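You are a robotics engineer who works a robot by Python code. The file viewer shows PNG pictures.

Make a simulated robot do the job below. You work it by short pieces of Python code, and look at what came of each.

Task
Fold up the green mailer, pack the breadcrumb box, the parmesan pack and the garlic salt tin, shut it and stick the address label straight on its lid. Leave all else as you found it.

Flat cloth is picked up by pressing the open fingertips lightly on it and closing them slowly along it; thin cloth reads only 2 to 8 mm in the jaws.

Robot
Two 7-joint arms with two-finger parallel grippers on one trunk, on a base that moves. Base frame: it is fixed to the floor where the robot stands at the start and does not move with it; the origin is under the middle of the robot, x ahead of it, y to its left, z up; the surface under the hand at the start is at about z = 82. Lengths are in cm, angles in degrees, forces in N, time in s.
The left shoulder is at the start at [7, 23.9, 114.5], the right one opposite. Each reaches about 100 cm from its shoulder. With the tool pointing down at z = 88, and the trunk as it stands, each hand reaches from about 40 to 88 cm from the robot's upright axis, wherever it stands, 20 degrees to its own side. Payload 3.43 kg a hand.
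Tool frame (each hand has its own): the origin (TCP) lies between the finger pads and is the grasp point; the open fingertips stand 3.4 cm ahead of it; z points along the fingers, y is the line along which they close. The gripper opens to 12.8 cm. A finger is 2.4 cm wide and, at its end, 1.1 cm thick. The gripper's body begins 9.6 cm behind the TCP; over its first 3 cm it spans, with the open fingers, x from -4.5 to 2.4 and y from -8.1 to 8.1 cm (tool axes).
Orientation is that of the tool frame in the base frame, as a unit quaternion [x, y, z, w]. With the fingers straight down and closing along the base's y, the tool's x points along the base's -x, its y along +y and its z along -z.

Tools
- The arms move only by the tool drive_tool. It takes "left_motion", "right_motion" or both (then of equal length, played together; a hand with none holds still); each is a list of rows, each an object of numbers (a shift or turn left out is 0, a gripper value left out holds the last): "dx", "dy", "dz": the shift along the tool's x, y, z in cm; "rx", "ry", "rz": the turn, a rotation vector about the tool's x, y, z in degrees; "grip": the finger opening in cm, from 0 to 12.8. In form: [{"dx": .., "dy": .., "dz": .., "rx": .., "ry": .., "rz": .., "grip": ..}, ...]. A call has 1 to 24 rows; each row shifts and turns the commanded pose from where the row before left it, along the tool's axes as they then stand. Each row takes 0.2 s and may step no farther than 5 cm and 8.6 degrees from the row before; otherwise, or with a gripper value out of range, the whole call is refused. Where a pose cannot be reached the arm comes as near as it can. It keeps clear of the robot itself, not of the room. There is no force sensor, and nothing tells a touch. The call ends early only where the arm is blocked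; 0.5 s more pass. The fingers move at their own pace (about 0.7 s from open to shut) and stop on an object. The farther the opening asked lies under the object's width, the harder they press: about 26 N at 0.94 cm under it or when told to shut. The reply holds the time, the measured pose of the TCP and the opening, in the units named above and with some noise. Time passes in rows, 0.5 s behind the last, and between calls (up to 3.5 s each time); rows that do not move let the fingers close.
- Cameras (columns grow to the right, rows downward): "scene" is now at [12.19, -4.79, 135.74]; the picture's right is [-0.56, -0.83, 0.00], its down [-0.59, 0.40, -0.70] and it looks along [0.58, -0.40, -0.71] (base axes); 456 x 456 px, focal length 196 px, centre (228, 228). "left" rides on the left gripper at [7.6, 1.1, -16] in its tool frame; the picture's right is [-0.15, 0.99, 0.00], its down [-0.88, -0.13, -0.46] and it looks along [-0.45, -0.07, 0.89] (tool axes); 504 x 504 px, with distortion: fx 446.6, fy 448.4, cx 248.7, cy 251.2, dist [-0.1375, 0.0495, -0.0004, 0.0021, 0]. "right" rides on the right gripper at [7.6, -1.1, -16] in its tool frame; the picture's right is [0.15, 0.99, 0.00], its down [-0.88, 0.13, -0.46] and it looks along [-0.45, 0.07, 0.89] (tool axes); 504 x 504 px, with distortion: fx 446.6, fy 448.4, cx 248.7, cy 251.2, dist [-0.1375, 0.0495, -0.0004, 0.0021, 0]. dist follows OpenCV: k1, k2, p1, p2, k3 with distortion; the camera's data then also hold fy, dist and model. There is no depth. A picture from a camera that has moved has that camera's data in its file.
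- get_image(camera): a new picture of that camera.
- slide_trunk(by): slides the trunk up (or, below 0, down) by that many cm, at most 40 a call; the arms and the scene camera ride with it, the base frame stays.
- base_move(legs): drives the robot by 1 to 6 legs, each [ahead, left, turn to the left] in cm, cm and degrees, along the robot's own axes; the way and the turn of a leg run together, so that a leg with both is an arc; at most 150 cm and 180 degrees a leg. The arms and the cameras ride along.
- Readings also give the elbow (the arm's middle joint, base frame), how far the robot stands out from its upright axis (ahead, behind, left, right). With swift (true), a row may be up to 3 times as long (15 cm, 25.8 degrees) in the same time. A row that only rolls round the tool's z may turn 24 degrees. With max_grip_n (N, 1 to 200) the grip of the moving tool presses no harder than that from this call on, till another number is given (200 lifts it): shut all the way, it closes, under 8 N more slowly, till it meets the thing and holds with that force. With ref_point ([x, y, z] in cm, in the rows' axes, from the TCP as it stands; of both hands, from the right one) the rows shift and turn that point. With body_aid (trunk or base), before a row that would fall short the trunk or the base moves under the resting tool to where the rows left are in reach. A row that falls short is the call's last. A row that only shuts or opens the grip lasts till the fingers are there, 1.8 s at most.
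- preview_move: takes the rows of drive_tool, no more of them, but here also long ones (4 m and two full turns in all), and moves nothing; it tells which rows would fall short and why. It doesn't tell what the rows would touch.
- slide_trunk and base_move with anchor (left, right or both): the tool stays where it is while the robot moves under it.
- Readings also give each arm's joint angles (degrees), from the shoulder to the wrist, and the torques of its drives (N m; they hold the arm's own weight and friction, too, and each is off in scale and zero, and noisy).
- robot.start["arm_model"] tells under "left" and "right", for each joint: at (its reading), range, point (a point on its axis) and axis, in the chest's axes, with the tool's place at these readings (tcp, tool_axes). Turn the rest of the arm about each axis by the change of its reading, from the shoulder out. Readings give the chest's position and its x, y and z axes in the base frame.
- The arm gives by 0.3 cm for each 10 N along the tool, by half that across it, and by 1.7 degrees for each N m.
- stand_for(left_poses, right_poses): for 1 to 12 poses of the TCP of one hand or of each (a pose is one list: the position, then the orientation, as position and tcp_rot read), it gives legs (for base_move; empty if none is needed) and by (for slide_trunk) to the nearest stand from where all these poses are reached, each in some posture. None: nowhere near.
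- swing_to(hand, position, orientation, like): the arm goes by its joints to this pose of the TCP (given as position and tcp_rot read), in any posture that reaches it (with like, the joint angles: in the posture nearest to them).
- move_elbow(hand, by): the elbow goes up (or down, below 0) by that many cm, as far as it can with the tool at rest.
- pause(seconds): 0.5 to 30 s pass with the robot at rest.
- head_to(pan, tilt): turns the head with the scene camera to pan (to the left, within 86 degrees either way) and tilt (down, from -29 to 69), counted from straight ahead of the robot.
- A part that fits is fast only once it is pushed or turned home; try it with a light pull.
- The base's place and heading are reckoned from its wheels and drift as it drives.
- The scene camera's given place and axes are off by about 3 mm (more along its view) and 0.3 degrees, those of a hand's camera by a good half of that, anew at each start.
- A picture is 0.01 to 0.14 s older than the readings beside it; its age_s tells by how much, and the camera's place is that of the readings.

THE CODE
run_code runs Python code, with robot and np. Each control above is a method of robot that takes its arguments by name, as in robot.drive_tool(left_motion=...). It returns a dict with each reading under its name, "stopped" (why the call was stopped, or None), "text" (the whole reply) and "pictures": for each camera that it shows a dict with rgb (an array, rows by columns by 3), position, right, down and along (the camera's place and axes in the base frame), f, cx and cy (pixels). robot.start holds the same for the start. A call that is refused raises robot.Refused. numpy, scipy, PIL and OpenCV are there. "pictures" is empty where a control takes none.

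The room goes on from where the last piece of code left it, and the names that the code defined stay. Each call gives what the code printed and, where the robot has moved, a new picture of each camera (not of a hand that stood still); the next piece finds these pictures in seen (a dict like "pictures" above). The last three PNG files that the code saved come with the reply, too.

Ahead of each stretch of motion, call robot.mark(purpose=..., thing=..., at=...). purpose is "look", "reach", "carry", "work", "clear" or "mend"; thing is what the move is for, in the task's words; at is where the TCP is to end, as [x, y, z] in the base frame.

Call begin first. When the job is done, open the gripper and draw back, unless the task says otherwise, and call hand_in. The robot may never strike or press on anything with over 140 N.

Request:
begin()

```text
The code runs in /workdir/runs/start0.
time_s: 0.0
left_position: [56.0, 0.02, 105.38]
left_tcp_rot: [0.0, 1.0, 0.001, -0.001]
left_grip_width: 12.78
left_joint angles: [97.6, 15.3, -77.3, 97.0, -80.8, 103.5, -96.4]
left_joint torques: [25.65, 1.8, 11.32, -0.62, 0.18, -0.13, 0.15]
left_elbow: [48.76, 32.35, 120.99]
right_position: [40.69, -44.54, 105.85]
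right_tcp_rot: [0.0, 1.0, 0.001, 0.0]
right_grip_width: 12.79
right_joint angles: [-5.3, 115.0, 14.0, 125.1, -65.1, 82.0, -142.4]
right_joint torques: [13.26, 18.29, 7.55, -2.19, -0.33, 0.44, 0.19]
right_elbow: [12.04, -62.68, 132.99]
trunk travel left (down, up): [-62.5, 31.5]
robot x, y, heading: [0.22, 0.32, 0.2]
stands out: [60.4, 29.9, 38.8, 71.4]
chest position: [0.36, -0.14, 114.4]
chest axes: [[1.0, 0.0, -0.0034], [0.0, 1.0, 0.0017], [0.0034, -0.0017, 1.0]]
head pan, tilt: [-34.2, 45.0]
at 0 s; pictures: scene, right, left
```

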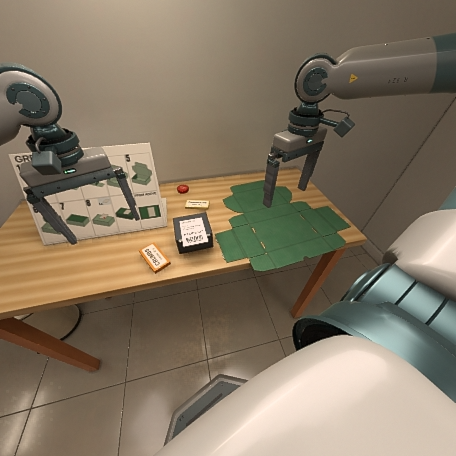

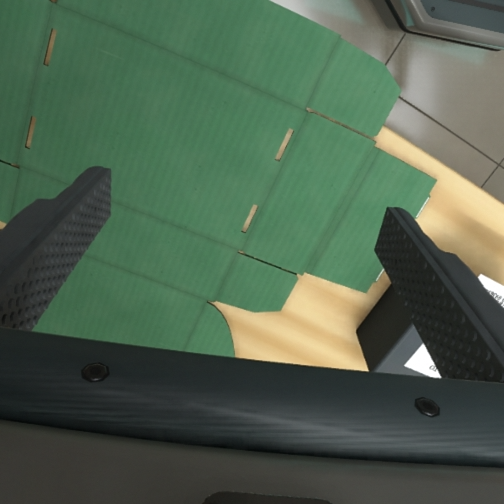

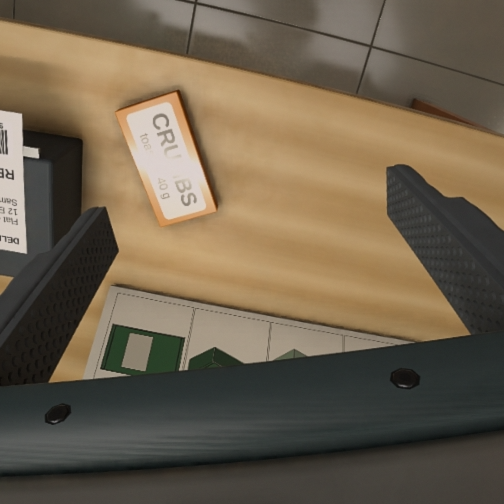

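```python
import numpy as np, cv2, json
from PIL import Image
print(robot.start.keys())
for k,v in robot.start.items():
    if k not in('pictures',): print(k, v if k!='text' else '')
for c,p in robot.start['pictures'].items():
    print(c,{k:v for k,v in p.items() if k!='rgb'})
def save(img,name,scale=1,box=None):
    if box is not None:
        x0,y0,x1,y1=box; img=img[y0:y1,x0:x1]
    img=cv2.resize(img,None,fx=scale,fy=scale,interpolation=cv2.INTER_CUBIC)
    Image.fromarray(img).save(name)
P0=robot.start['pictures']
save(P0['scene']['rgb'],'s0.png',5,(0,120,200,290))
save(P0['scene']['rgb'],'s1.png',5,(160,150,380,300))
```

```text
dict_keys(['stopped', 'text', 'time_s', 'left_position', 'left_tcp_rot', 'left_grip_width', 'left_joint angles', 'left_joint torques', 'left_elbow', 'right_position', 'right_tcp_rot', 'right_grip_width', 'right_joint angles', 'right_joint torques', 'right_elbow', 'trunk travel left (down, up)', 'robot x, y, heading', 'stands out', 'chest position', 'chest axes', 'head pan, tilt', 'pictures', 'arm_model'])
stopped None
text 
time_s 0.0
left_position [56.0, 0.02, 105.38]
left_tcp_rot [0.0, 1.0, 0.001, -0.001]
left_grip_width 12.78
left_joint angles [97.6, 15.3, -77.3, 97.0, -80.8, 103.5, -96.4]
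left_joint torques [25.65, 1.8, 11.32, -0.62, 0.18, -0.13, 0.15]
left_elbow [48.76, 32.35, 120.99]
right_position [40.69, -44.54, 105.85]
right_tcp_rot [0.0, 1.0, 0.001, 0.0]
right_grip_width 12.79
right_joint angles [-5.3, 115.0, 14.0, 125.1, -65.1, 82.0, -142.4]
right_joint torques [13.26, 18.29, 7.55, -2.19, -0.33, 0.44, 0.19]
right_elbow [12.04, -62.68, 132.99]
trunk travel left (down, up) [-62.5, 31.5]
robot x, y, heading [0.22, 0.32, 0.2]
stands out [60.4, 29.9, 38.8, 71.4]
chest position [0.36, -0.14, 114.4]
chest axes [[1.0, 0.0, -0.0034], [0.0, 1.0, 0.0017], [0.0034, -0.0017, 1.0]]
head pan, tilt [-34.2, 45.0]
arm_model {'left': {'at': [97.58, 15.28, -77.3, 97.02, -80.84, 103.51, -96.36], 'range': [[-66.0, 170.0], [-23.0, 147.0], [-147.0, 147.0], [2.0, 144.0], [-164.0, 164.0], [-115.0, 115.0], [-172.0, 172.0]], 'point': [[6.61, 16.52, 0.03], [6.61, 24.13, 0.02], [18.89, 27.53, 1.69], [48.29, 32.37, 6.42], [52.62, 22.44, 9.49], [55.06, 0.34, 14.9], [55.09, 0.32, 9.4]], 'axis': [[0.0, -1.0, 0.0017], [-0.1353, 0.0016, 0.9908], [-0.9558, -0.2638, -0.1301], [0.1894, -0.2137, -0.9584], [-0.1065, 0.9658, -0.2364], [0.9938, 0.1109, 0.0057], [-0.0059, 0.0022, 1.0]], 'slides': [False, False, False, False, False, False, False], 'tcp': [55.2, 0.28, -8.7], 'tool_axes': [[-1.0, -0.0002, -0.0059], [-0.0002, 1.0, -0.0022], [0.0059, -0.0022, -1.0]]}, 'right': {'at': [-5.29, 115.05, 14.0, 125.13, -65.08, 82.02, -142.37], 'range': [[-66.0, 170.0], [-23.0, 147.0], [-147.0, 147.0], [2.0, 144.0], [-164.0, 164.0], [-115.0, 115.0], [-172.0, 172.0]], 'point': [[6.61, -16.14, 0.09], [6.61, -23.75, 0.1], [7.09, -35.39, 5.54], [11.44, -62.2, 18.66], [21.84, -57.91, 18.58], [39.8, -44.06, 15.47], [39.83, -44.07, 9.97]], 'axis': [[0.0, -1.0, 0.0017], [-0.996, 0.0002, 0.0888], [0.0376, -0.9052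, 0.4232], [-0.1628, 0.4123, 0.8964], [0.7847, 0.6049, -0.1357], [-0.6111, 0.7916, -0.005], [0.0056, -0.002, -1.0]], 'slides': [False, False, False, False, False, False, False], 'tcp': [39.93, -44.11, -8.13], 'tool_axes': [[-1.0, -0.0006, -0.0056], [-0.0006, 1.0, -0.002], [0.0056, -0.002, -1.0]]}}
scene {'position': array([ 12.19,  -4.79, 135.74]), 'right': array([-5.621e-01, -8.271e-01,  5.000e-04]), 'down': array([-0.5873,  0.3987, -0.7043]), 'along': array([ 0.5823, -0.3962, -0.7099]), 'f': 195.7, 'cx': 228.0, 'cy': 228.0, 'age_s': 0.053}
right {'position': array([ 33.12, -45.64, 121.88]), 'right': array([-0.1471,  0.9891,  0.0011]), 'down': array([0.8807, 0.1305, 0.4552]), 'along': array([ 0.4502,  0.0679, -0.8904]), 'f': 446.6, 'cx': 248.7, 'cy': 251.2, 'fy': 448.4, 'dist': array([-0.1375,  0.0495, -0.0004,  0.0021,  0.    ]), 'model': 'radial', 'age_s': 0.033}
left {'position': array([ 48.3 ,   1.01, 121.3 ]), 'right': array([0.1458, 0.9894, 0.0019]), 'down': array([ 0.881 , -0.1307,  0.4547]), 'along': array([ 0.4501, -0.0646, -0.8906]), 'f': 446.6, 'cx': 248.7, 'cy': 251.2, 'fy': 448.4, 'dist': array([-0.1375,  0.0495, -0.0004,  0.0021,  0.    ]), 'model': 'radial', 'age_s': 0.041}
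at 0 s; pictures: s0.png, s1.png
```

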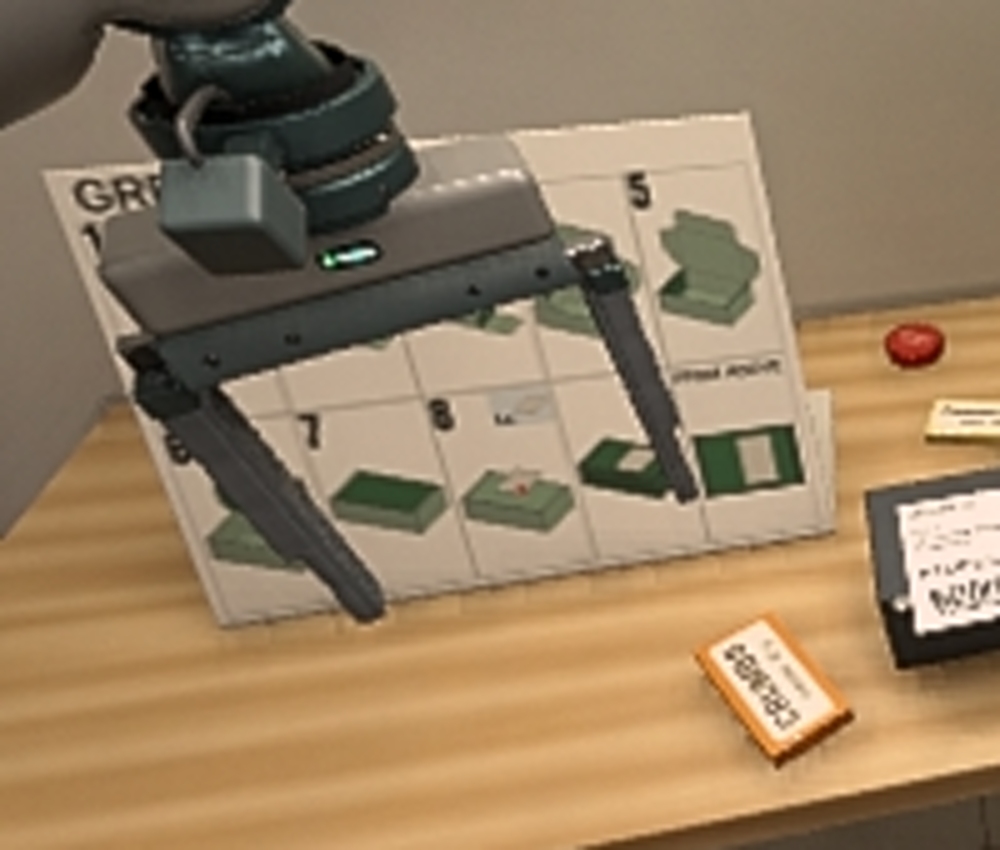

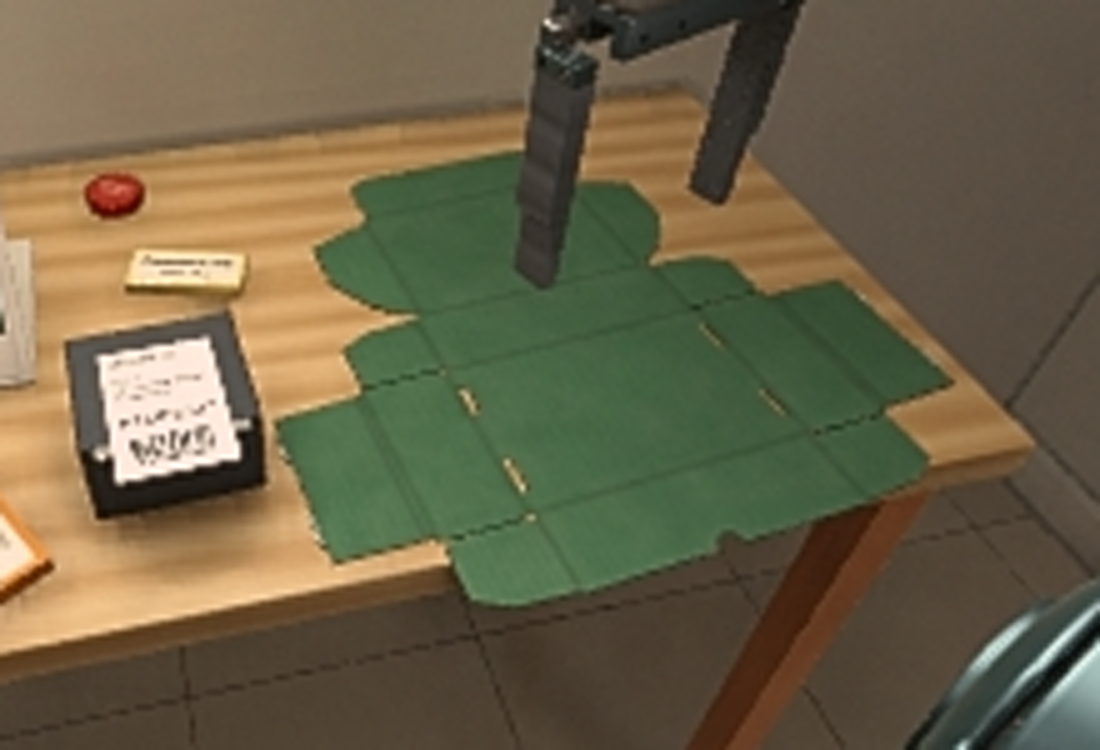

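```python
from scipy.spatial.transform import Rotation as Rot
def ray(p,u,v):
    if 'dist' in p and p['dist'] is not None:
        K=np.array([[p['f'],0,p['cx']],[0,p['fy'],p['cy']],[0,0,1.]])
        xy=cv2.undistortPointsIter(np.array([[[u,v]]],float),K,np.array(p['dist'],float),None,None,(3,50,1e-9))[0,0]
    else:
        xy=[(u-p['cx'])/p['f'],(v-p['cy'])/p['f']]
    d=xy[0]*np.array(p['right'])+xy[1]*np.array(p['down'])+np.array(p['along'])
    return np.array(p['position'],float),d/np.linalg.norm(d)
def bp(p,u,v,z):
    o,d=ray(p,u,v); return o+d*(z-o[2])/d[2]
def proj(p,X):
    X=np.asarray(X,float); d=X-np.array(p['position'])
    z=d@np.array(p['along']); z=np.where(z>0.1,z,np.nan)
    x=d@np.array(p['right'])/z; y=d@np.array(p['down'])/z
    if 'dist' in p and p['dist'] is not None:
        k1,k2,p1,p2,k3=p['dist']; r2=x*x+y*y
        s=1+k1*r2+k2*r2*r2+k3*r2**3
        xd=x*s+2*p1*x*y+p2*(r2+2*x*x); yd=y*s+p1*(r2+2*y*y)+2*p2*x*y
        return np.stack([p['f']*xd+p['cx'],p['fy']*yd+p['cy']],-1)
    return np.stack([p['f']*x+p['cx'],p['f']*y+p['cy']],-1)
def tri(obs):
    A=np.zeros((3,3));b=np.zeros(3);L=[]
    for p,u,v in obs:
        o,d=ray(p,u,v);M=np.eye(3)-np.outer(d,d);A+=M;b+=M@o;L.append((o,M))
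    X=np.linalg.solve(A,b)
    return X,[round(float(np.linalg.norm(M@(X-o))),2) for o,M in L]
def ortho(p,z,x0,x1,y0,y1,s=12,name=None,grid=5):
    # up=+x, left=+y
    xs=np.arange(x1,x0,-1/s); ys=np.arange(y1,y0,-1/s)
    X,Y=np.meshgrid(xs,ys,indexing='ij')
    uv=np.nan_to_num(proj(p,np.stack([X,Y,np.full_like(X,z)],-1)),nan=-100).astype(np.float32)
    im=cv2.remap(p['rgb'],uv[...,0],uv[...,1],cv2.INTER_CUBIC)
    if grid:
        for x in np.arange(np.ceil(x0/grid)*grid,x1,grid):
            r=int(round((x1-x)*s)); cv2.putText(im,str(int(x)),(2,r+4),0,0.4,(255,255,0),1)
            for y in np.arange(np.ceil(y0/grid)*grid,y1,grid):
                c=int(round((y1-y)*s)); cv2.circle(im,(c,r),1,(255,255,0),-1)
        for y in np.arange(np.ceil(y0/grid)*grid,y1,grid):
            c=int(round((y1-y)*s)); cv2.putText(im,str(int(y)),(c-10,12),0,0.4,(255,255,0),1)
    if name: Image.fromarray(im).save(name)
    return im
ortho(P0['scene'],82,10,110,-105,25,8,'o0.png')
ortho(P0['right'],82,25,70,-75,-15,16,'o1.png')
save(P0['right']['rgb'],'r0.png',2)
```

```text
at 0 s; pictures: o0.png, o1.png, r0.png
```

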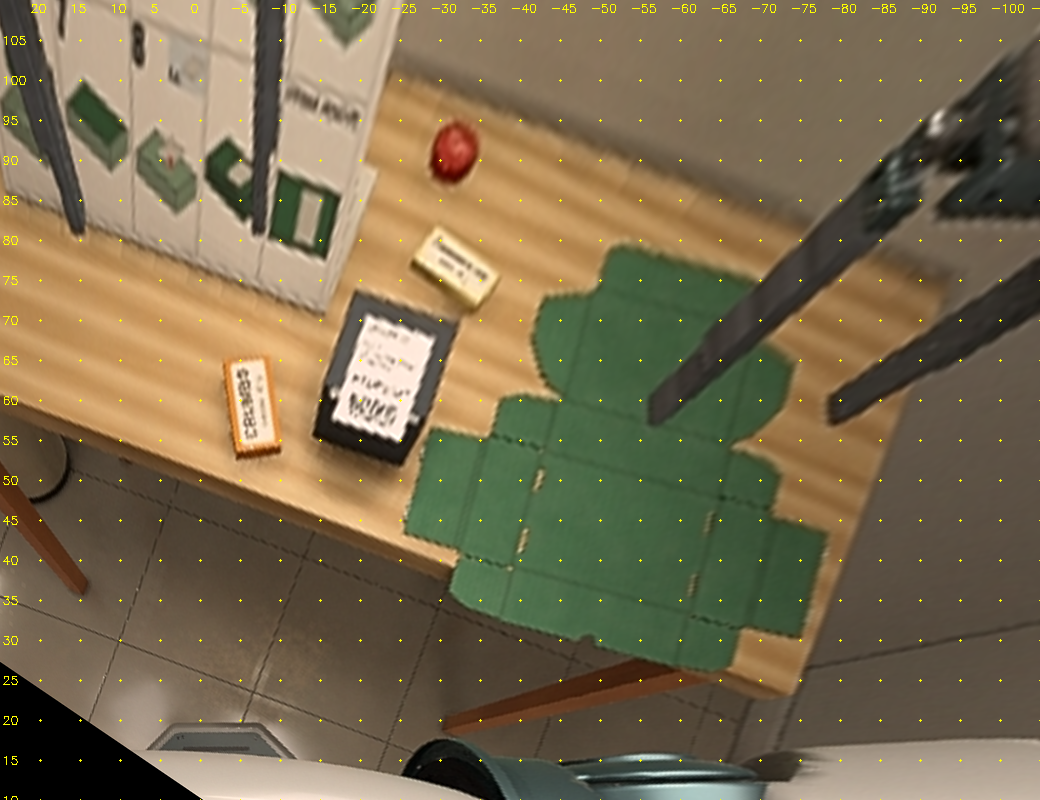

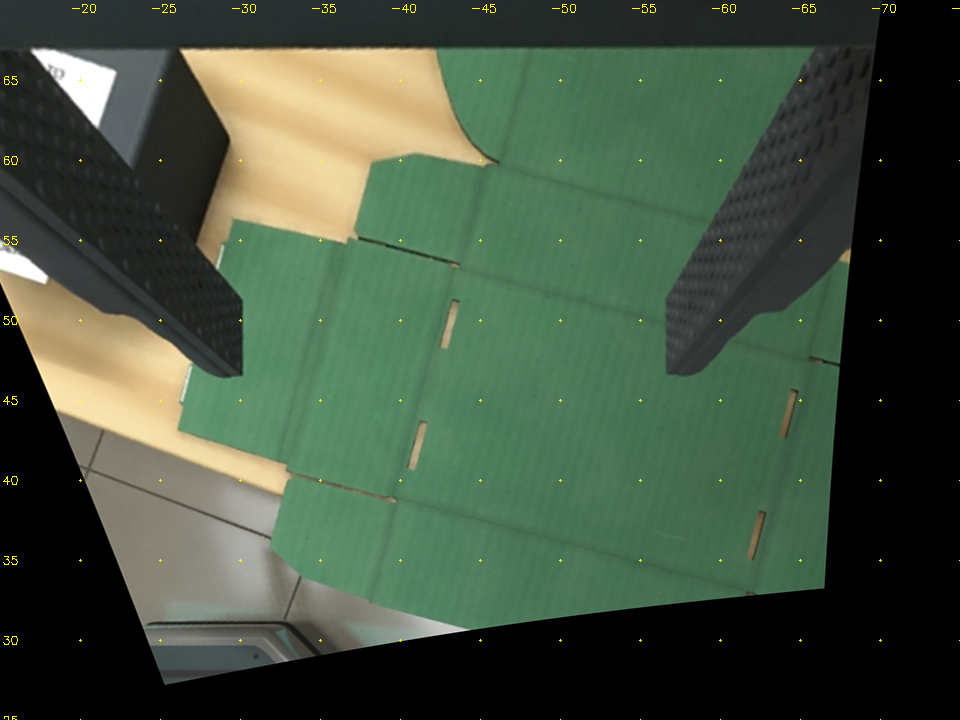

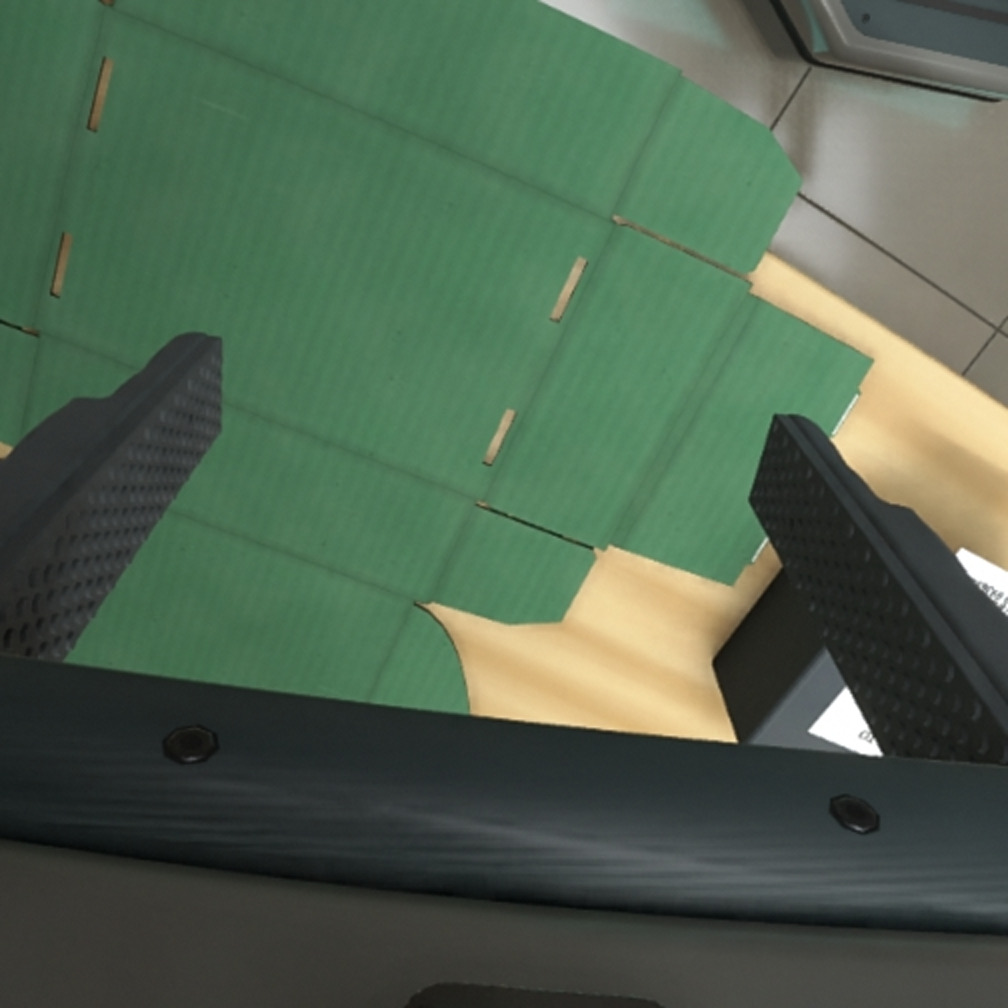

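```python
ortho(P0['scene'],0,-40,160,-200,60,4,'o0.png',grid=20)
save(P0['scene']['rgb'],'s1.png',4,(256,60,456,330))
save(P0['left']['rgb'],'l0.png',2)
# triangulate slot corners for table height
for a,b in [((100,57),(313,228)),]:
    pass
S=P0['scene'];Rr=P0['right']
def sp(u,v): return (160+(u+0.5)/5-0.5,150+(v+0.5)/5-0.5)
print(tri([(S,*sp(469,401)),(Rr,499/2,437/2)]))
print(tri([(S,*sp(515,475)),(Rr,568/2,289/2)]))
print(tri([(S,*sp(712,336)),(Rr,62/2,264/2)]))
print(tri([(S,*sp(773,403)),(Rr,100/2,94/2)]))
```

```text
(array([ 50.35903411, -42.910401  ,  81.13290156]), [0.22, 0.22])
(array([ 42.59250312, -40.85159991,  81.26133581]), [0.25, 0.25])
(array([ 44.58086859, -64.26261476,  81.4701037 ]), [0.34, 0.34])
(array([ 36.8640792 , -62.3434396 ,  81.28360325]), [0.28, 0.28])
at 0 s; pictures: o0.png, s1.png, l0.png
```

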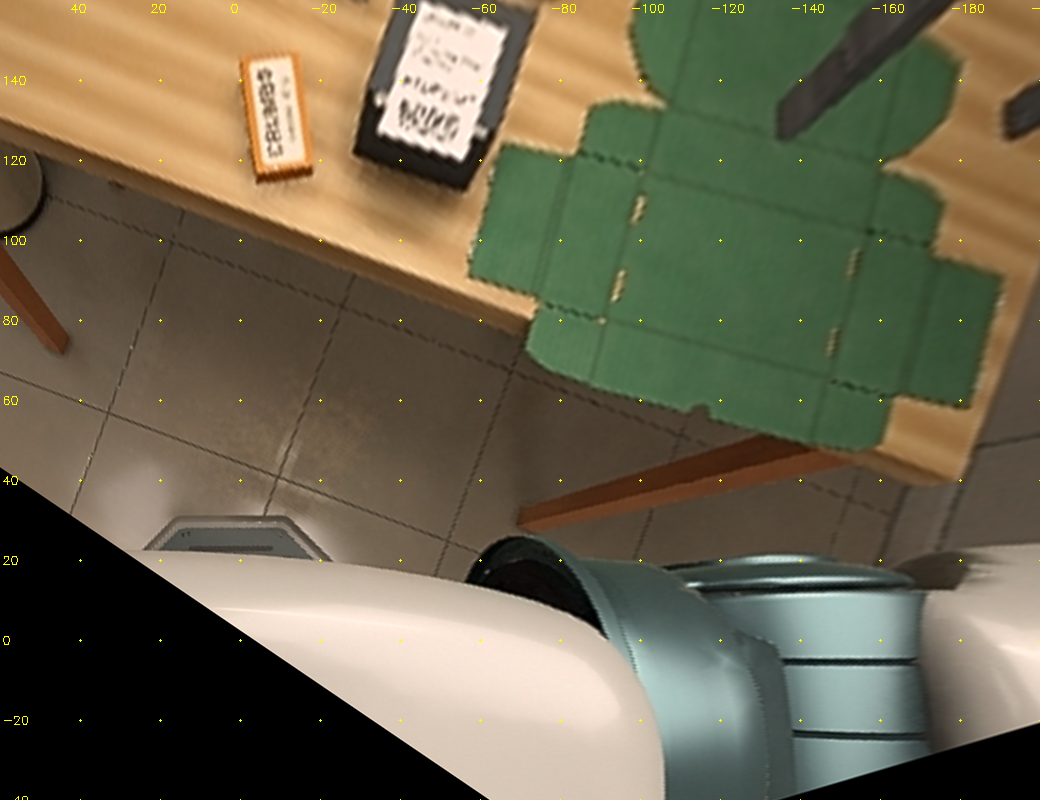

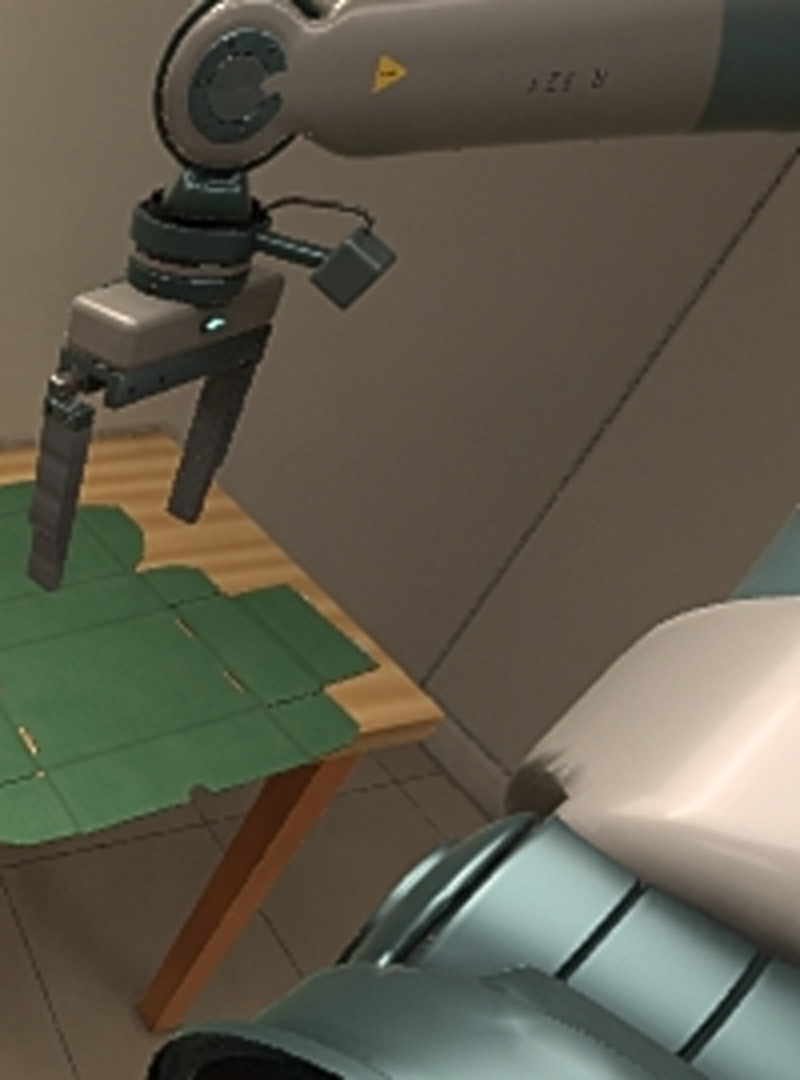

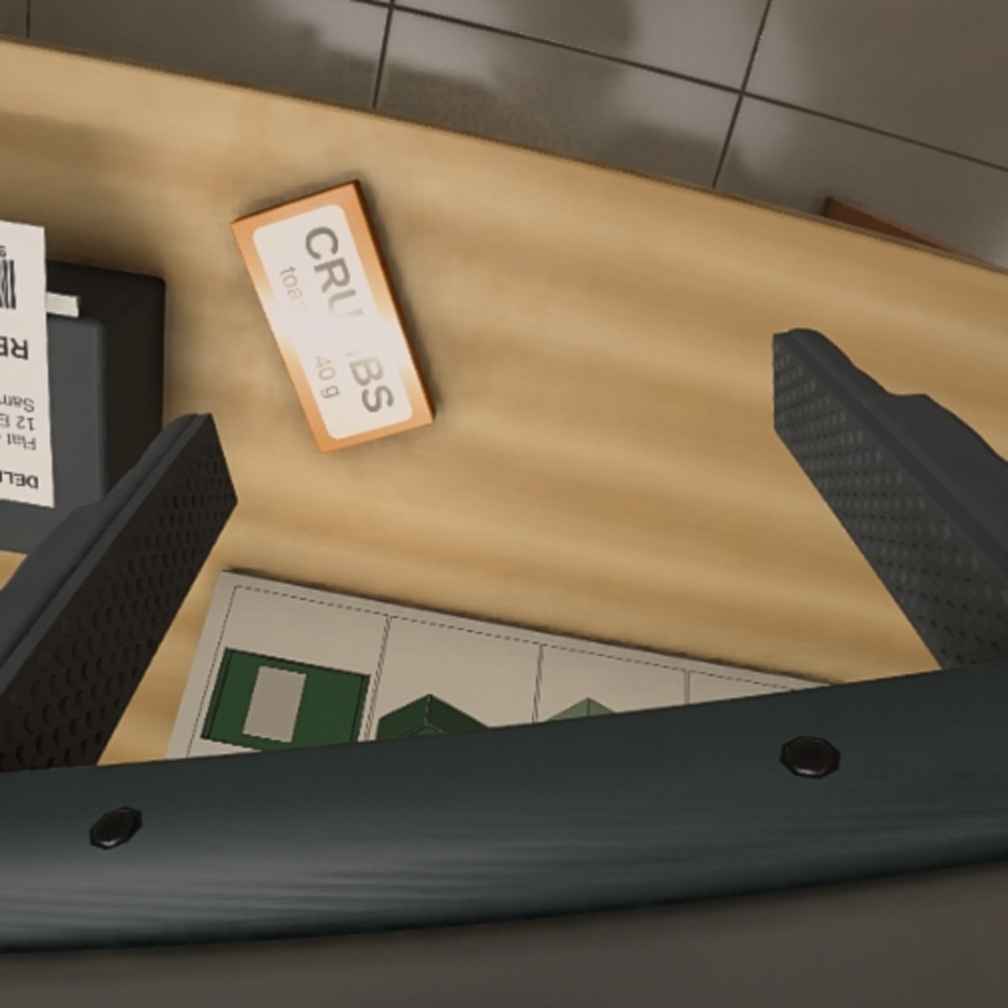

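```python
from scipy.spatial.transform import Slerp
last=dict(robot.start)
cmd={h:[np.array(last[h+'_position'],float),Rot.from_quat(last[h+'_tcp_rot'])] for h in('left','right')}
def meas(h,r=None):
    r=r or last
    return np.array(r[h+'_position'],float),Rot.from_quat(r[h+'_tcp_rot'])
def upd(r):
    for k,v in r.items():
        if k!='pictures': last[k]=v
    return r
def sync(*hs):
    for h in hs or('left','right'): cmd[h]=list(meas(h))
def Rzy(z,y):
    z=np.array(z,float);z/=np.linalg.norm(z);y=np.array(y,float);y-=z*(y@z);y/=np.linalg.norm(y)
    return Rot.from_matrix(np.stack([np.cross(y,z),y,z],1))
DOWN=Rot.from_quat([0,1,0,0])
def Rz(a): return Rot.from_euler('z',a,degrees=True)
def Ry(a): return Rot.from_euler('y',a,degrees=True)
def Rx(a): return Rot.from_euler('x',a,degrees=True)
def seg(p0,R0,p1,R1,step=4.5,astep=8,n=None):
    p0=np.array(p0,float);p1=np.array(p1,float)
    rv=(R0.inv()*R1).as_rotvec()
    if n is None: n=max(1,int(np.ceil(max(np.linalg.norm(p1-p0)/step,np.degrees(np.linalg.norm(rv))/astep)-1e-6)))
    return [[p0+(p1-p0)*(i/n),R0*Rot.from_rotvec(rv*i/n),None] for i in range(1,n+1)]
def path(h,wps,start=None):
    # wps: dicts p,R,g,step,astep,n
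    p,R=start or cmd[h];out=[]
    for w in wps:
        p1=np.array(w.get('p',p),float);R1=w.get('R',R)
        s=seg(p,R,p1,R1,w.get('step',4.5),w.get('astep',8),w.get('n'))
        if w.get('g') is not None: s[0][2]=w['g']
        out+=s;p,R=p1,R1
    return out
def rows(h,poses,start=None):
    p,R=start or cmd[h];out=[]
    for p1,R1,g in poses:
        d=R.inv().apply(p1-p);r=np.degrees((R.inv()*R1).as_rotvec())
        row=dict(dx=float(d[0]),dy=float(d[1]),dz=float(d[2]),rx=float(r[0]),ry=float(r[1]),rz=float(r[2]))
        if g is not None: row['grip']=float(g)
        out.append(row);p,R=p1,R1
    return out
def status(hs=('left','right')):
    for h in hs:
        p,R=meas(h);e=np.degrees((R*cmd[h][1].inv()).as_rotvec())
        print(h,'p',p.round(2),'err',(p-cmd[h][0]).round(2),'aerr',e.round(1),'g',last[h+'_grip_width'],'q',last[h+'_joint angles'],'tau',last[h+'_joint torques'],'elb',last[h+'_elbow'])
def play(L=None,R=None,**kw):
    P={h:list(s) for h,s in(('left',L),('right',R)) if s}
    n=max(len(s) for s in P.values())
    for h in P: P[h]+= [[P[h][-1][0],P[h][-1][1],None]]*(n-len(P[h]))
    for i in range(0,n,24):
        a={h+'_motion':rows(h,P[h][i:i+24]) for h in P}
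        r=upd(robot.drive_tool(**a,**kw))
        for h in P: cmd[h]=list(P[h][i:i+24][-1][:2])
        if r['stopped']:
            print('STOPPED',r['stopped']);print(r['text']);status(P.keys());sync(*P.keys());return r
    status(P.keys());return r
def prev(L=None,R=None):
    P={h:list(s) for h,s in(('left',L),('right',R)) if s}
    n=max(len(s) for s in P.values())
    for h in P: P[h]+= [[P[h][-1][0],P[h][-1][1],None]]*(n-len(P[h]))
    k=int(np.ceil(n/24));idx=sorted(set(list(range(k-1,n,k))+[n-1]))
    r=robot.preview_move(**{h+'_motion':rows(h,[P[h][i] for i in idx]) for h in P});print(r['text'][:900]);return r
Rl=Rz(-20)*Ry(-42)*DOWN
print(Rl.as_matrix().round(2))
L=path('left',[dict(p=[61,8,113],R=Rl)])
prev(L)
robot.mark(purpose='look',thing='folding instruction card of the green mailer',at=[61,8,113])
r=play(L)
print(r['text'])
save(r['pictures']['left']['rgb'][::-1,::-1],'card.png',2.5)
```

```text
[[-0.7   0.34  0.63]
 [ 0.25  0.94 -0.23]
 [-0.67  0.   -0.74]]
every row is in reach
left p [ 60.81   8.   113.22] err [-0.19  0.    0.22] aerr [-0.  -0.  -0.1] g 12.78 q [102.4, 35.7, -76.9, 122.8, -109.5, 85.4, -112.2] tau [22.31, 0.66, 11.86, -2.39, -0.42, -0.34, 0.19] elb [42.46, 46.27, 123.48]
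time_s: 2.6
left_position: [60.81, 8.0, 113.22]
left_tcp_rot: [0.163, 0.919, -0.063, 0.353]
left_grip_width: 12.78
left_joint angles: [102.4, 35.7, -76.9, 122.8, -109.5, 85.4, -112.2]
left_joint torques: [22.31, 0.66, 11.86, -2.39, -0.42, -0.34, 0.19]
left_elbow: [42.46, 46.27, 123.48]
right_position: [40.67, -44.54, 105.83]
right_tcp_rot: [0.0, 1.0, 0.001, 0.0]
right_grip_width: 12.79
right_joint angles: [-5.4, 114.9, 13.9, 125.1, -65.2, 82.0, -142.5]
right_joint torques: [14.07, 19.11, 7.33, -2.55, -0.32, 0.39, 0.21]
right_elbow: [11.92, -62.19, 133.1]
left joints allow a turn about the tool's z of: [60.0, -300.0]
trunk travel left (down, up): [-62.5, 31.5]
robot x, y, heading: [0.22, 0.32, 0.2]
stands out: [66.3, 29.9, 53.7, 71.3]
chest position: [0.35, -0.19, 114.55]
chest axes: [[1.0, 0.0, -0.0031], [0.0, 1.0, 0.001], [0.0031, -0.001, 1.0]]
head pan, tilt: [-34.2, 45.0]
Traceback (most recent call last):
  File "code4", line 71, in <module>
    save(r['pictures']['left']['rgb'][::-1,::-1],'card.png',2.5)
         ~~~~~~~~~~~~~^^^^^^^^
KeyError: 'left'
at 3 s; pictures: scene, left
```

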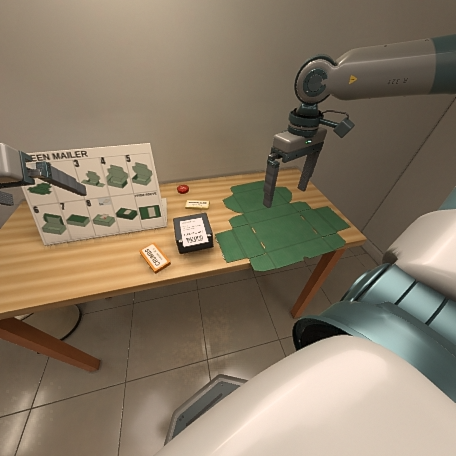

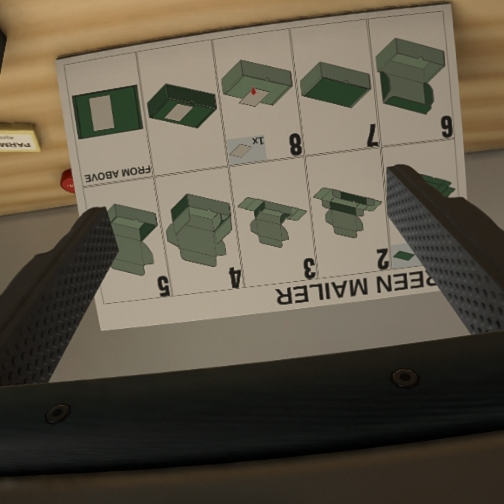

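```python
def gi(c):
    r=upd(robot.get_image(camera=c));return r['pictures'][c]
ims=[gi('left') for _ in range(4)]
CL=ims[0]
av=np.mean([i['rgb'].astype(float) for i in ims],0)
av=np.clip(av*1.5,0,255).astype(np.uint8)[::-1,::-1].copy()
save(av,'c1.png',6,(30,205,240,350))
save(av,'c2.png',6,(230,195,440,340))
save(av,'c3.png',3.5,(40,320,460,500))
```

```text
at 3 s; pictures: c1.png, c2.png, c3.png
```

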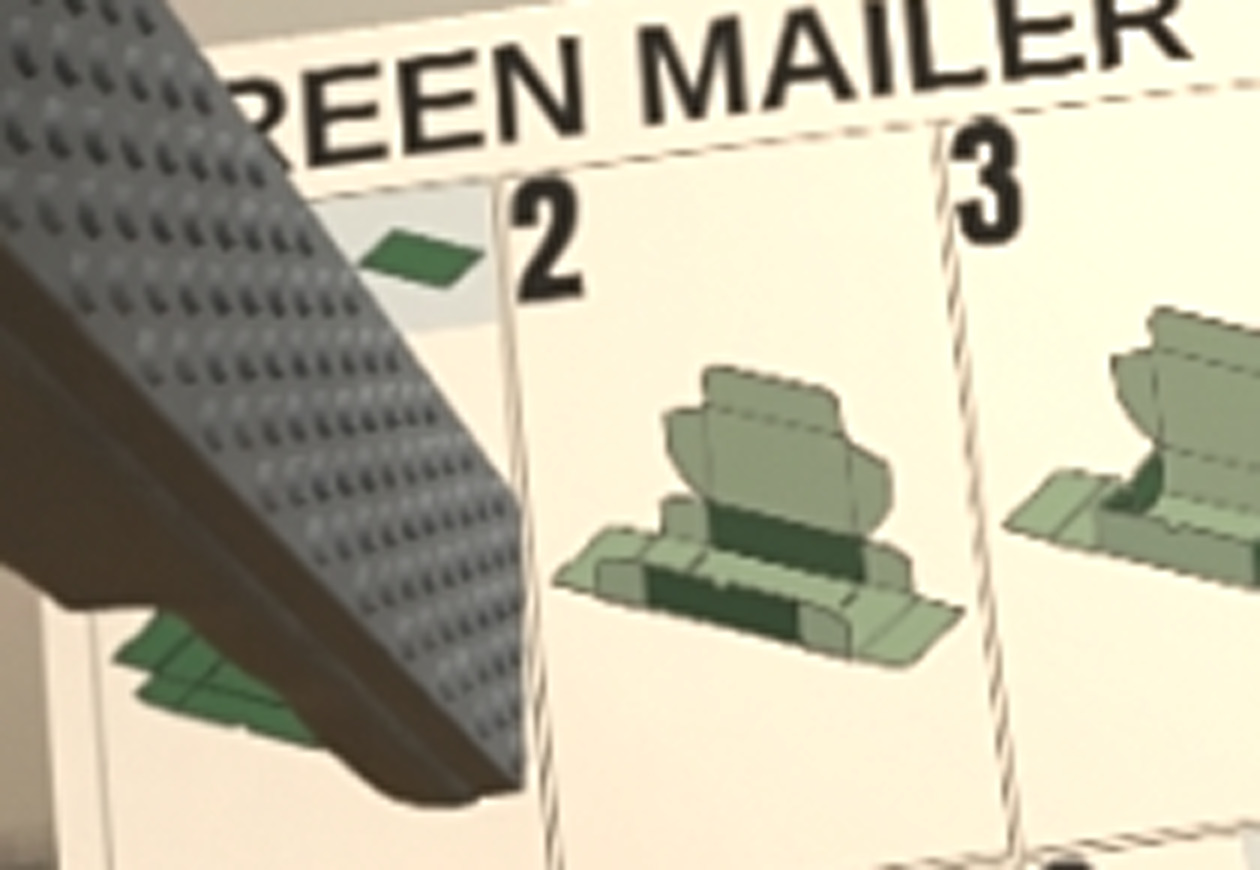

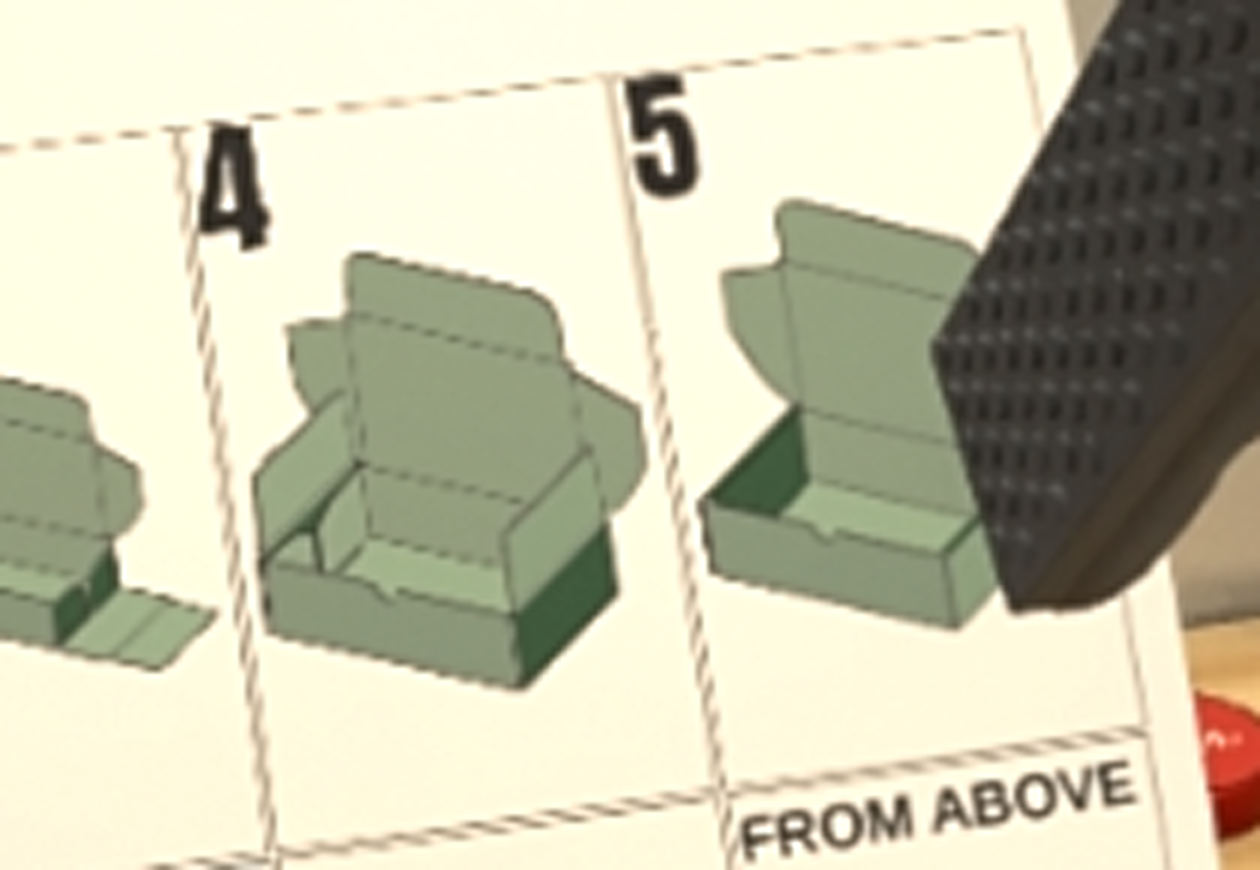

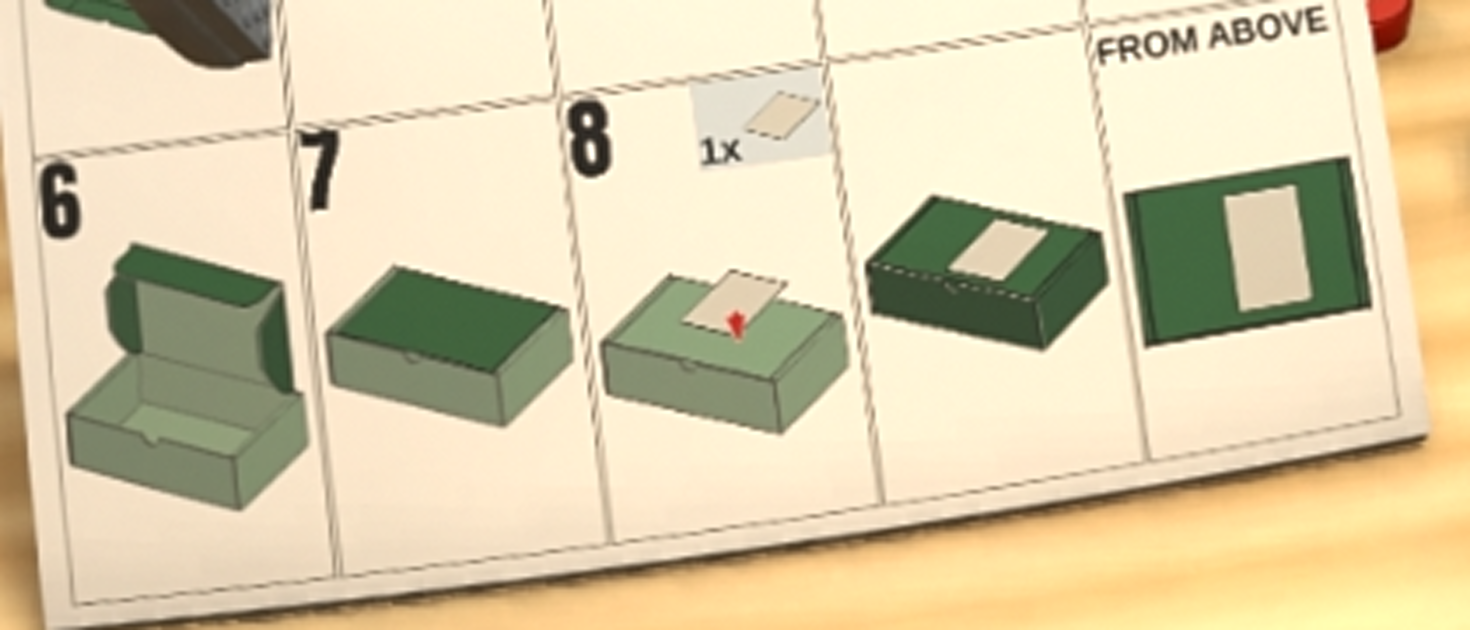

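```python
robot.mark(purpose='look',thing='floor on the way to the green mailer',at=list(last['right_position']))
r=upd(robot.head_to(pan=-84,tilt=45));print(r['pictures'].keys())
```

```text
dict_keys([])
at 4 s; pictures: scene
```

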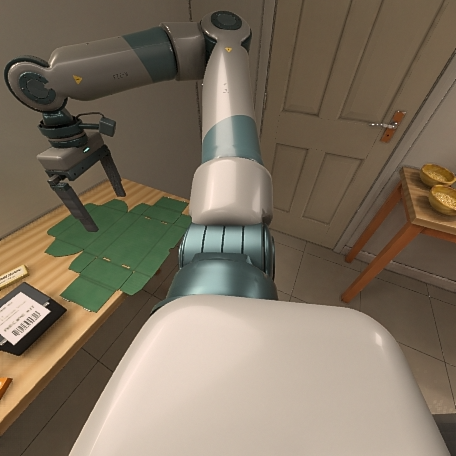

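```python
S2=seen['scene']
print(bp(S2,345,300,0),bp(S2,410,225,78),bp(S2,402,166,78))
Rr=gi('right')
av=np.mean([gi('right')['rgb'].astype(float) for _ in range(4)],0).astype(np.uint8)
Rr['rgb']=av
save(av,'a.png',6,(280,100,450,310))
ZT=81.5
for n,(u,v) in dict(FL=(614,217),BL=(477,503),BR=(40,333),FR=(108,3),earFLtop=(681,71),owF=(752,283),owB=(610,546),iwF=(874,361),iwB=(735,585),lidL=(415,604)).items():
    print(n,bp(Rr,(u+.5)/2-.5,(v+.5)/2-.5,ZT).round(2))
save(S2['rgb'],'b.png',5,(0,180,200,380))
```

```text
[-71.16086696 -79.38774648   0.        ] [-64.66828385 -75.76591603  78.        ] [ -88.3382125  -130.55373761   78.        ]
FL [ 38.75 -39.55  81.5 ]
BL [ 53.64 -43.59  81.5 ]
BR [ 47.68 -65.67  81.5 ]
FR [ 32.9  -62.02  81.5 ]
earFLtop [ 32.35 -37.95  81.5 ]
owF [ 40.64 -32.69  81.5 ]
owB [ 55.11 -36.39  81.5 ]
iwF [ 43.3  -25.79  81.5 ]
iwB [ 56.51 -29.21  81.5 ]
lidL [ 60.17 -46.08  81.5 ]
at 4 s; pictures: a.png, b.png
```

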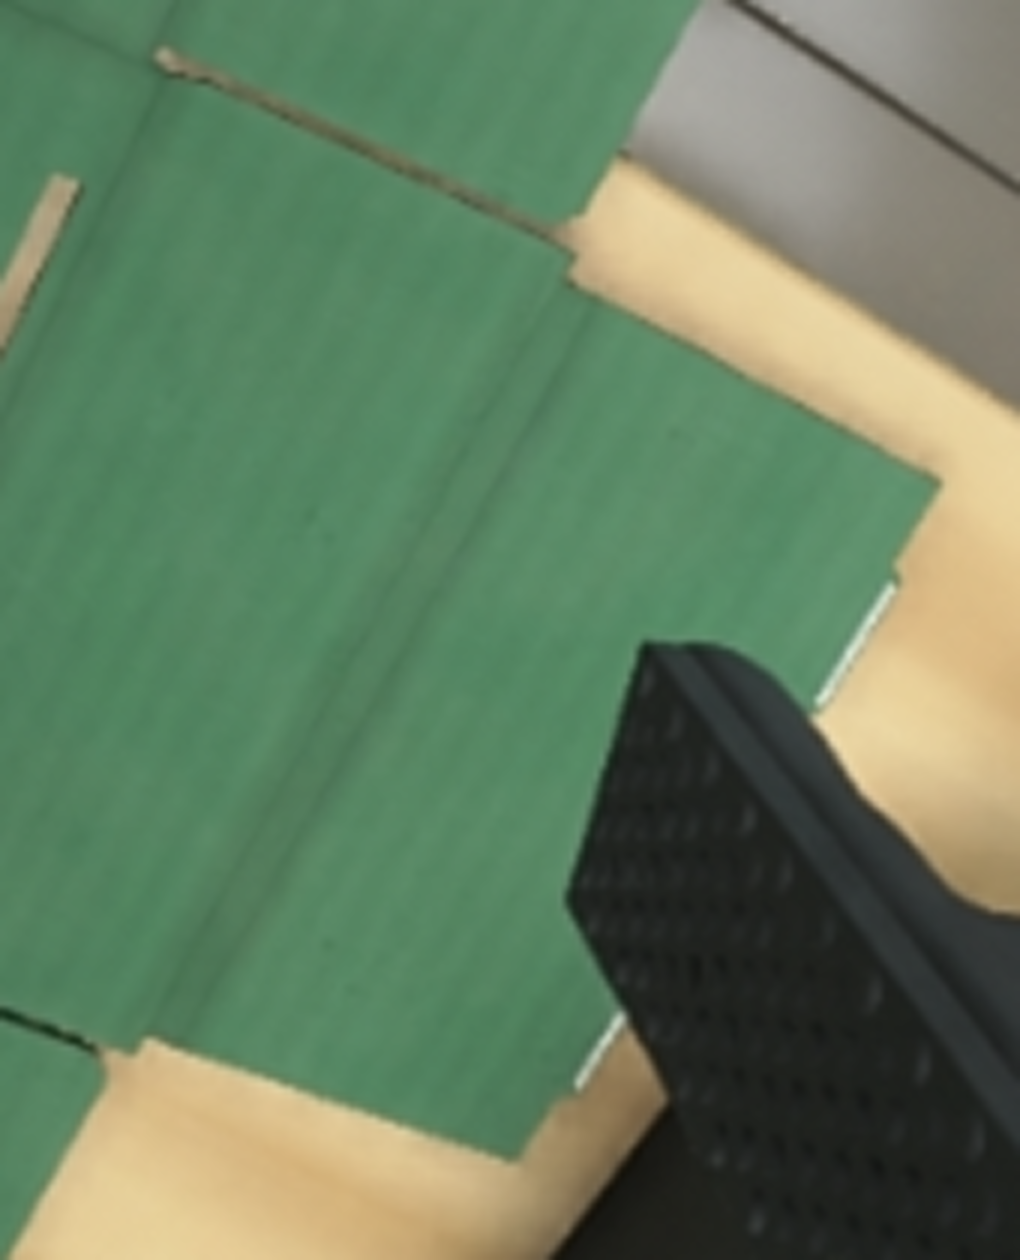

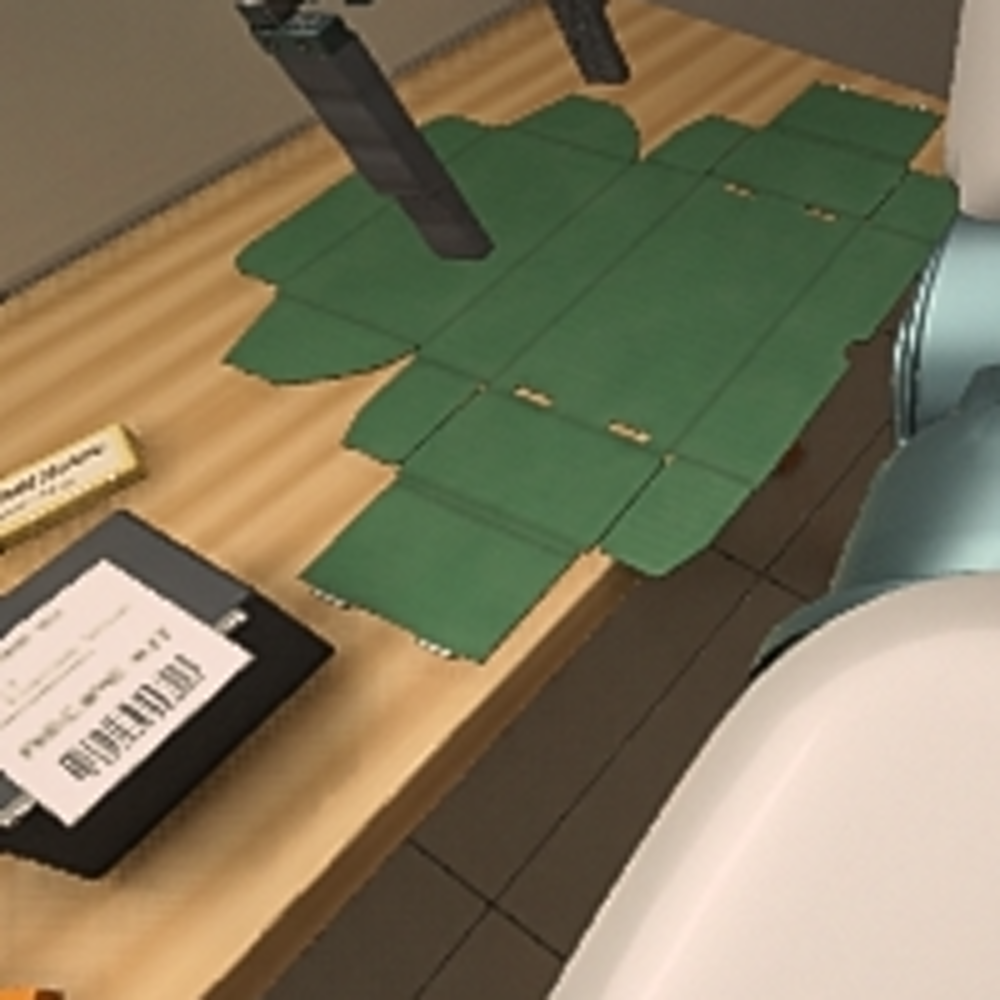

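```python
FL=np.array([38.75,-39.55]);BL=np.array([53.64,-43.59]);BR=np.array([47.68,-65.67]);FR=np.array([32.9,-62.02])
C=(FL+BL+BR+FR)/4;ang=np.degrees(np.arctan2(*((FL-FR)+(BL-BR))[::-1]))-90;print(C,ang)
def base_to(x,y,hd,**kw):
    x0,y0,h0=last['robot x, y, heading'];t=hd-h0
    d=Rz(-h0-t/2).apply([x-x0,y-y0,0])/np.sinc(np.radians(t/2)/np.pi)
    r=upd(robot.base_move(legs=[[float(d[0]),float(d[1]),float(t)]],**kw));print('stopped',r['stopped'],last['robot x, y, heading']);return r
tg=C-54*np.array([np.cos(np.radians(ang)),np.sin(np.radians(ang))]);print(tg)
robot.mark(purpose='reach',thing='green mailer',at=[float(C[0]),float(C[1]),105])
r=base_to(tg[0],tg[1],ang)
r=upd(robot.head_to(pan=0,tilt=52));sync();status();print(r['text'])
```

```text
[ 43.2425 -52.7075] -14.847334206606305
[ -8.95454937 -38.8703024 ]
stopped None [-9.7, -40.13, -15.7]
left p [ 50.98 -48.47 113.17] err [0. 0. 0.] aerr [0. 0. 0.] g 12.78 q [102.4, 35.6, -76.9, 122.8, -109.5, 85.5, -112.2] tau [21.74, -0.09, 11.49, -2.2, -0.49, -0.48, 0.18] elb [43.73, -6.67, 123.13]
right p [ 17.77 -93.48 105.93] err [0. 0. 0.] aerr [0. 0. 0.] g 12.79 q [-5.4, 114.9, 13.9, 125.1, -65.2, 82.0, -142.5] tau [13.46, 18.21, 7.25, -2.61, -0.3, 0.4, 0.15] elb [-14.82, -103.3, 132.67]
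time_s: 9.2
left_position: [50.98, -48.47, 113.17]
left_tcp_rot: [0.285, 0.889, -0.11, 0.341]
left_grip_width: 12.78
left_joint angles: [102.4, 35.6, -76.9, 122.8, -109.5, 85.5, -112.2]
left_joint torques: [21.74, -0.09, 11.49, -2.2, -0.49, -0.48, 0.18]
left_elbow: [43.73, -6.67, 123.13]
right_position: [17.77, -93.48, 105.93]
right_tcp_rot: [0.134, 0.991, 0.001, -0.001]
right_grip_width: 12.79
right_joint angles: [-5.4, 114.9, 13.9, 125.1, -65.2, 82.0, -142.5]
right_joint torques: [13.46, 18.21, 7.25, -2.61, -0.3, 0.4, 0.15]
right_elbow: [-14.82, -103.3, 132.67]
trunk travel left (down, up): [-62.6, 31.4]
robot x, y, heading: [-9.7, -40.12, -15.7]
stands out: [66.3, 29.9, 53.6, 71.3]
chest position: [-9.22, -40.11, 114.63]
chest axes: [[0.9637, -0.267, -0.0031], [0.267, 0.9637, 0.001], [0.0027, -0.0018, 1.0]]
head pan, tilt: [0.1, 52.0]
at 9 s; pictures: scene, right, left
```

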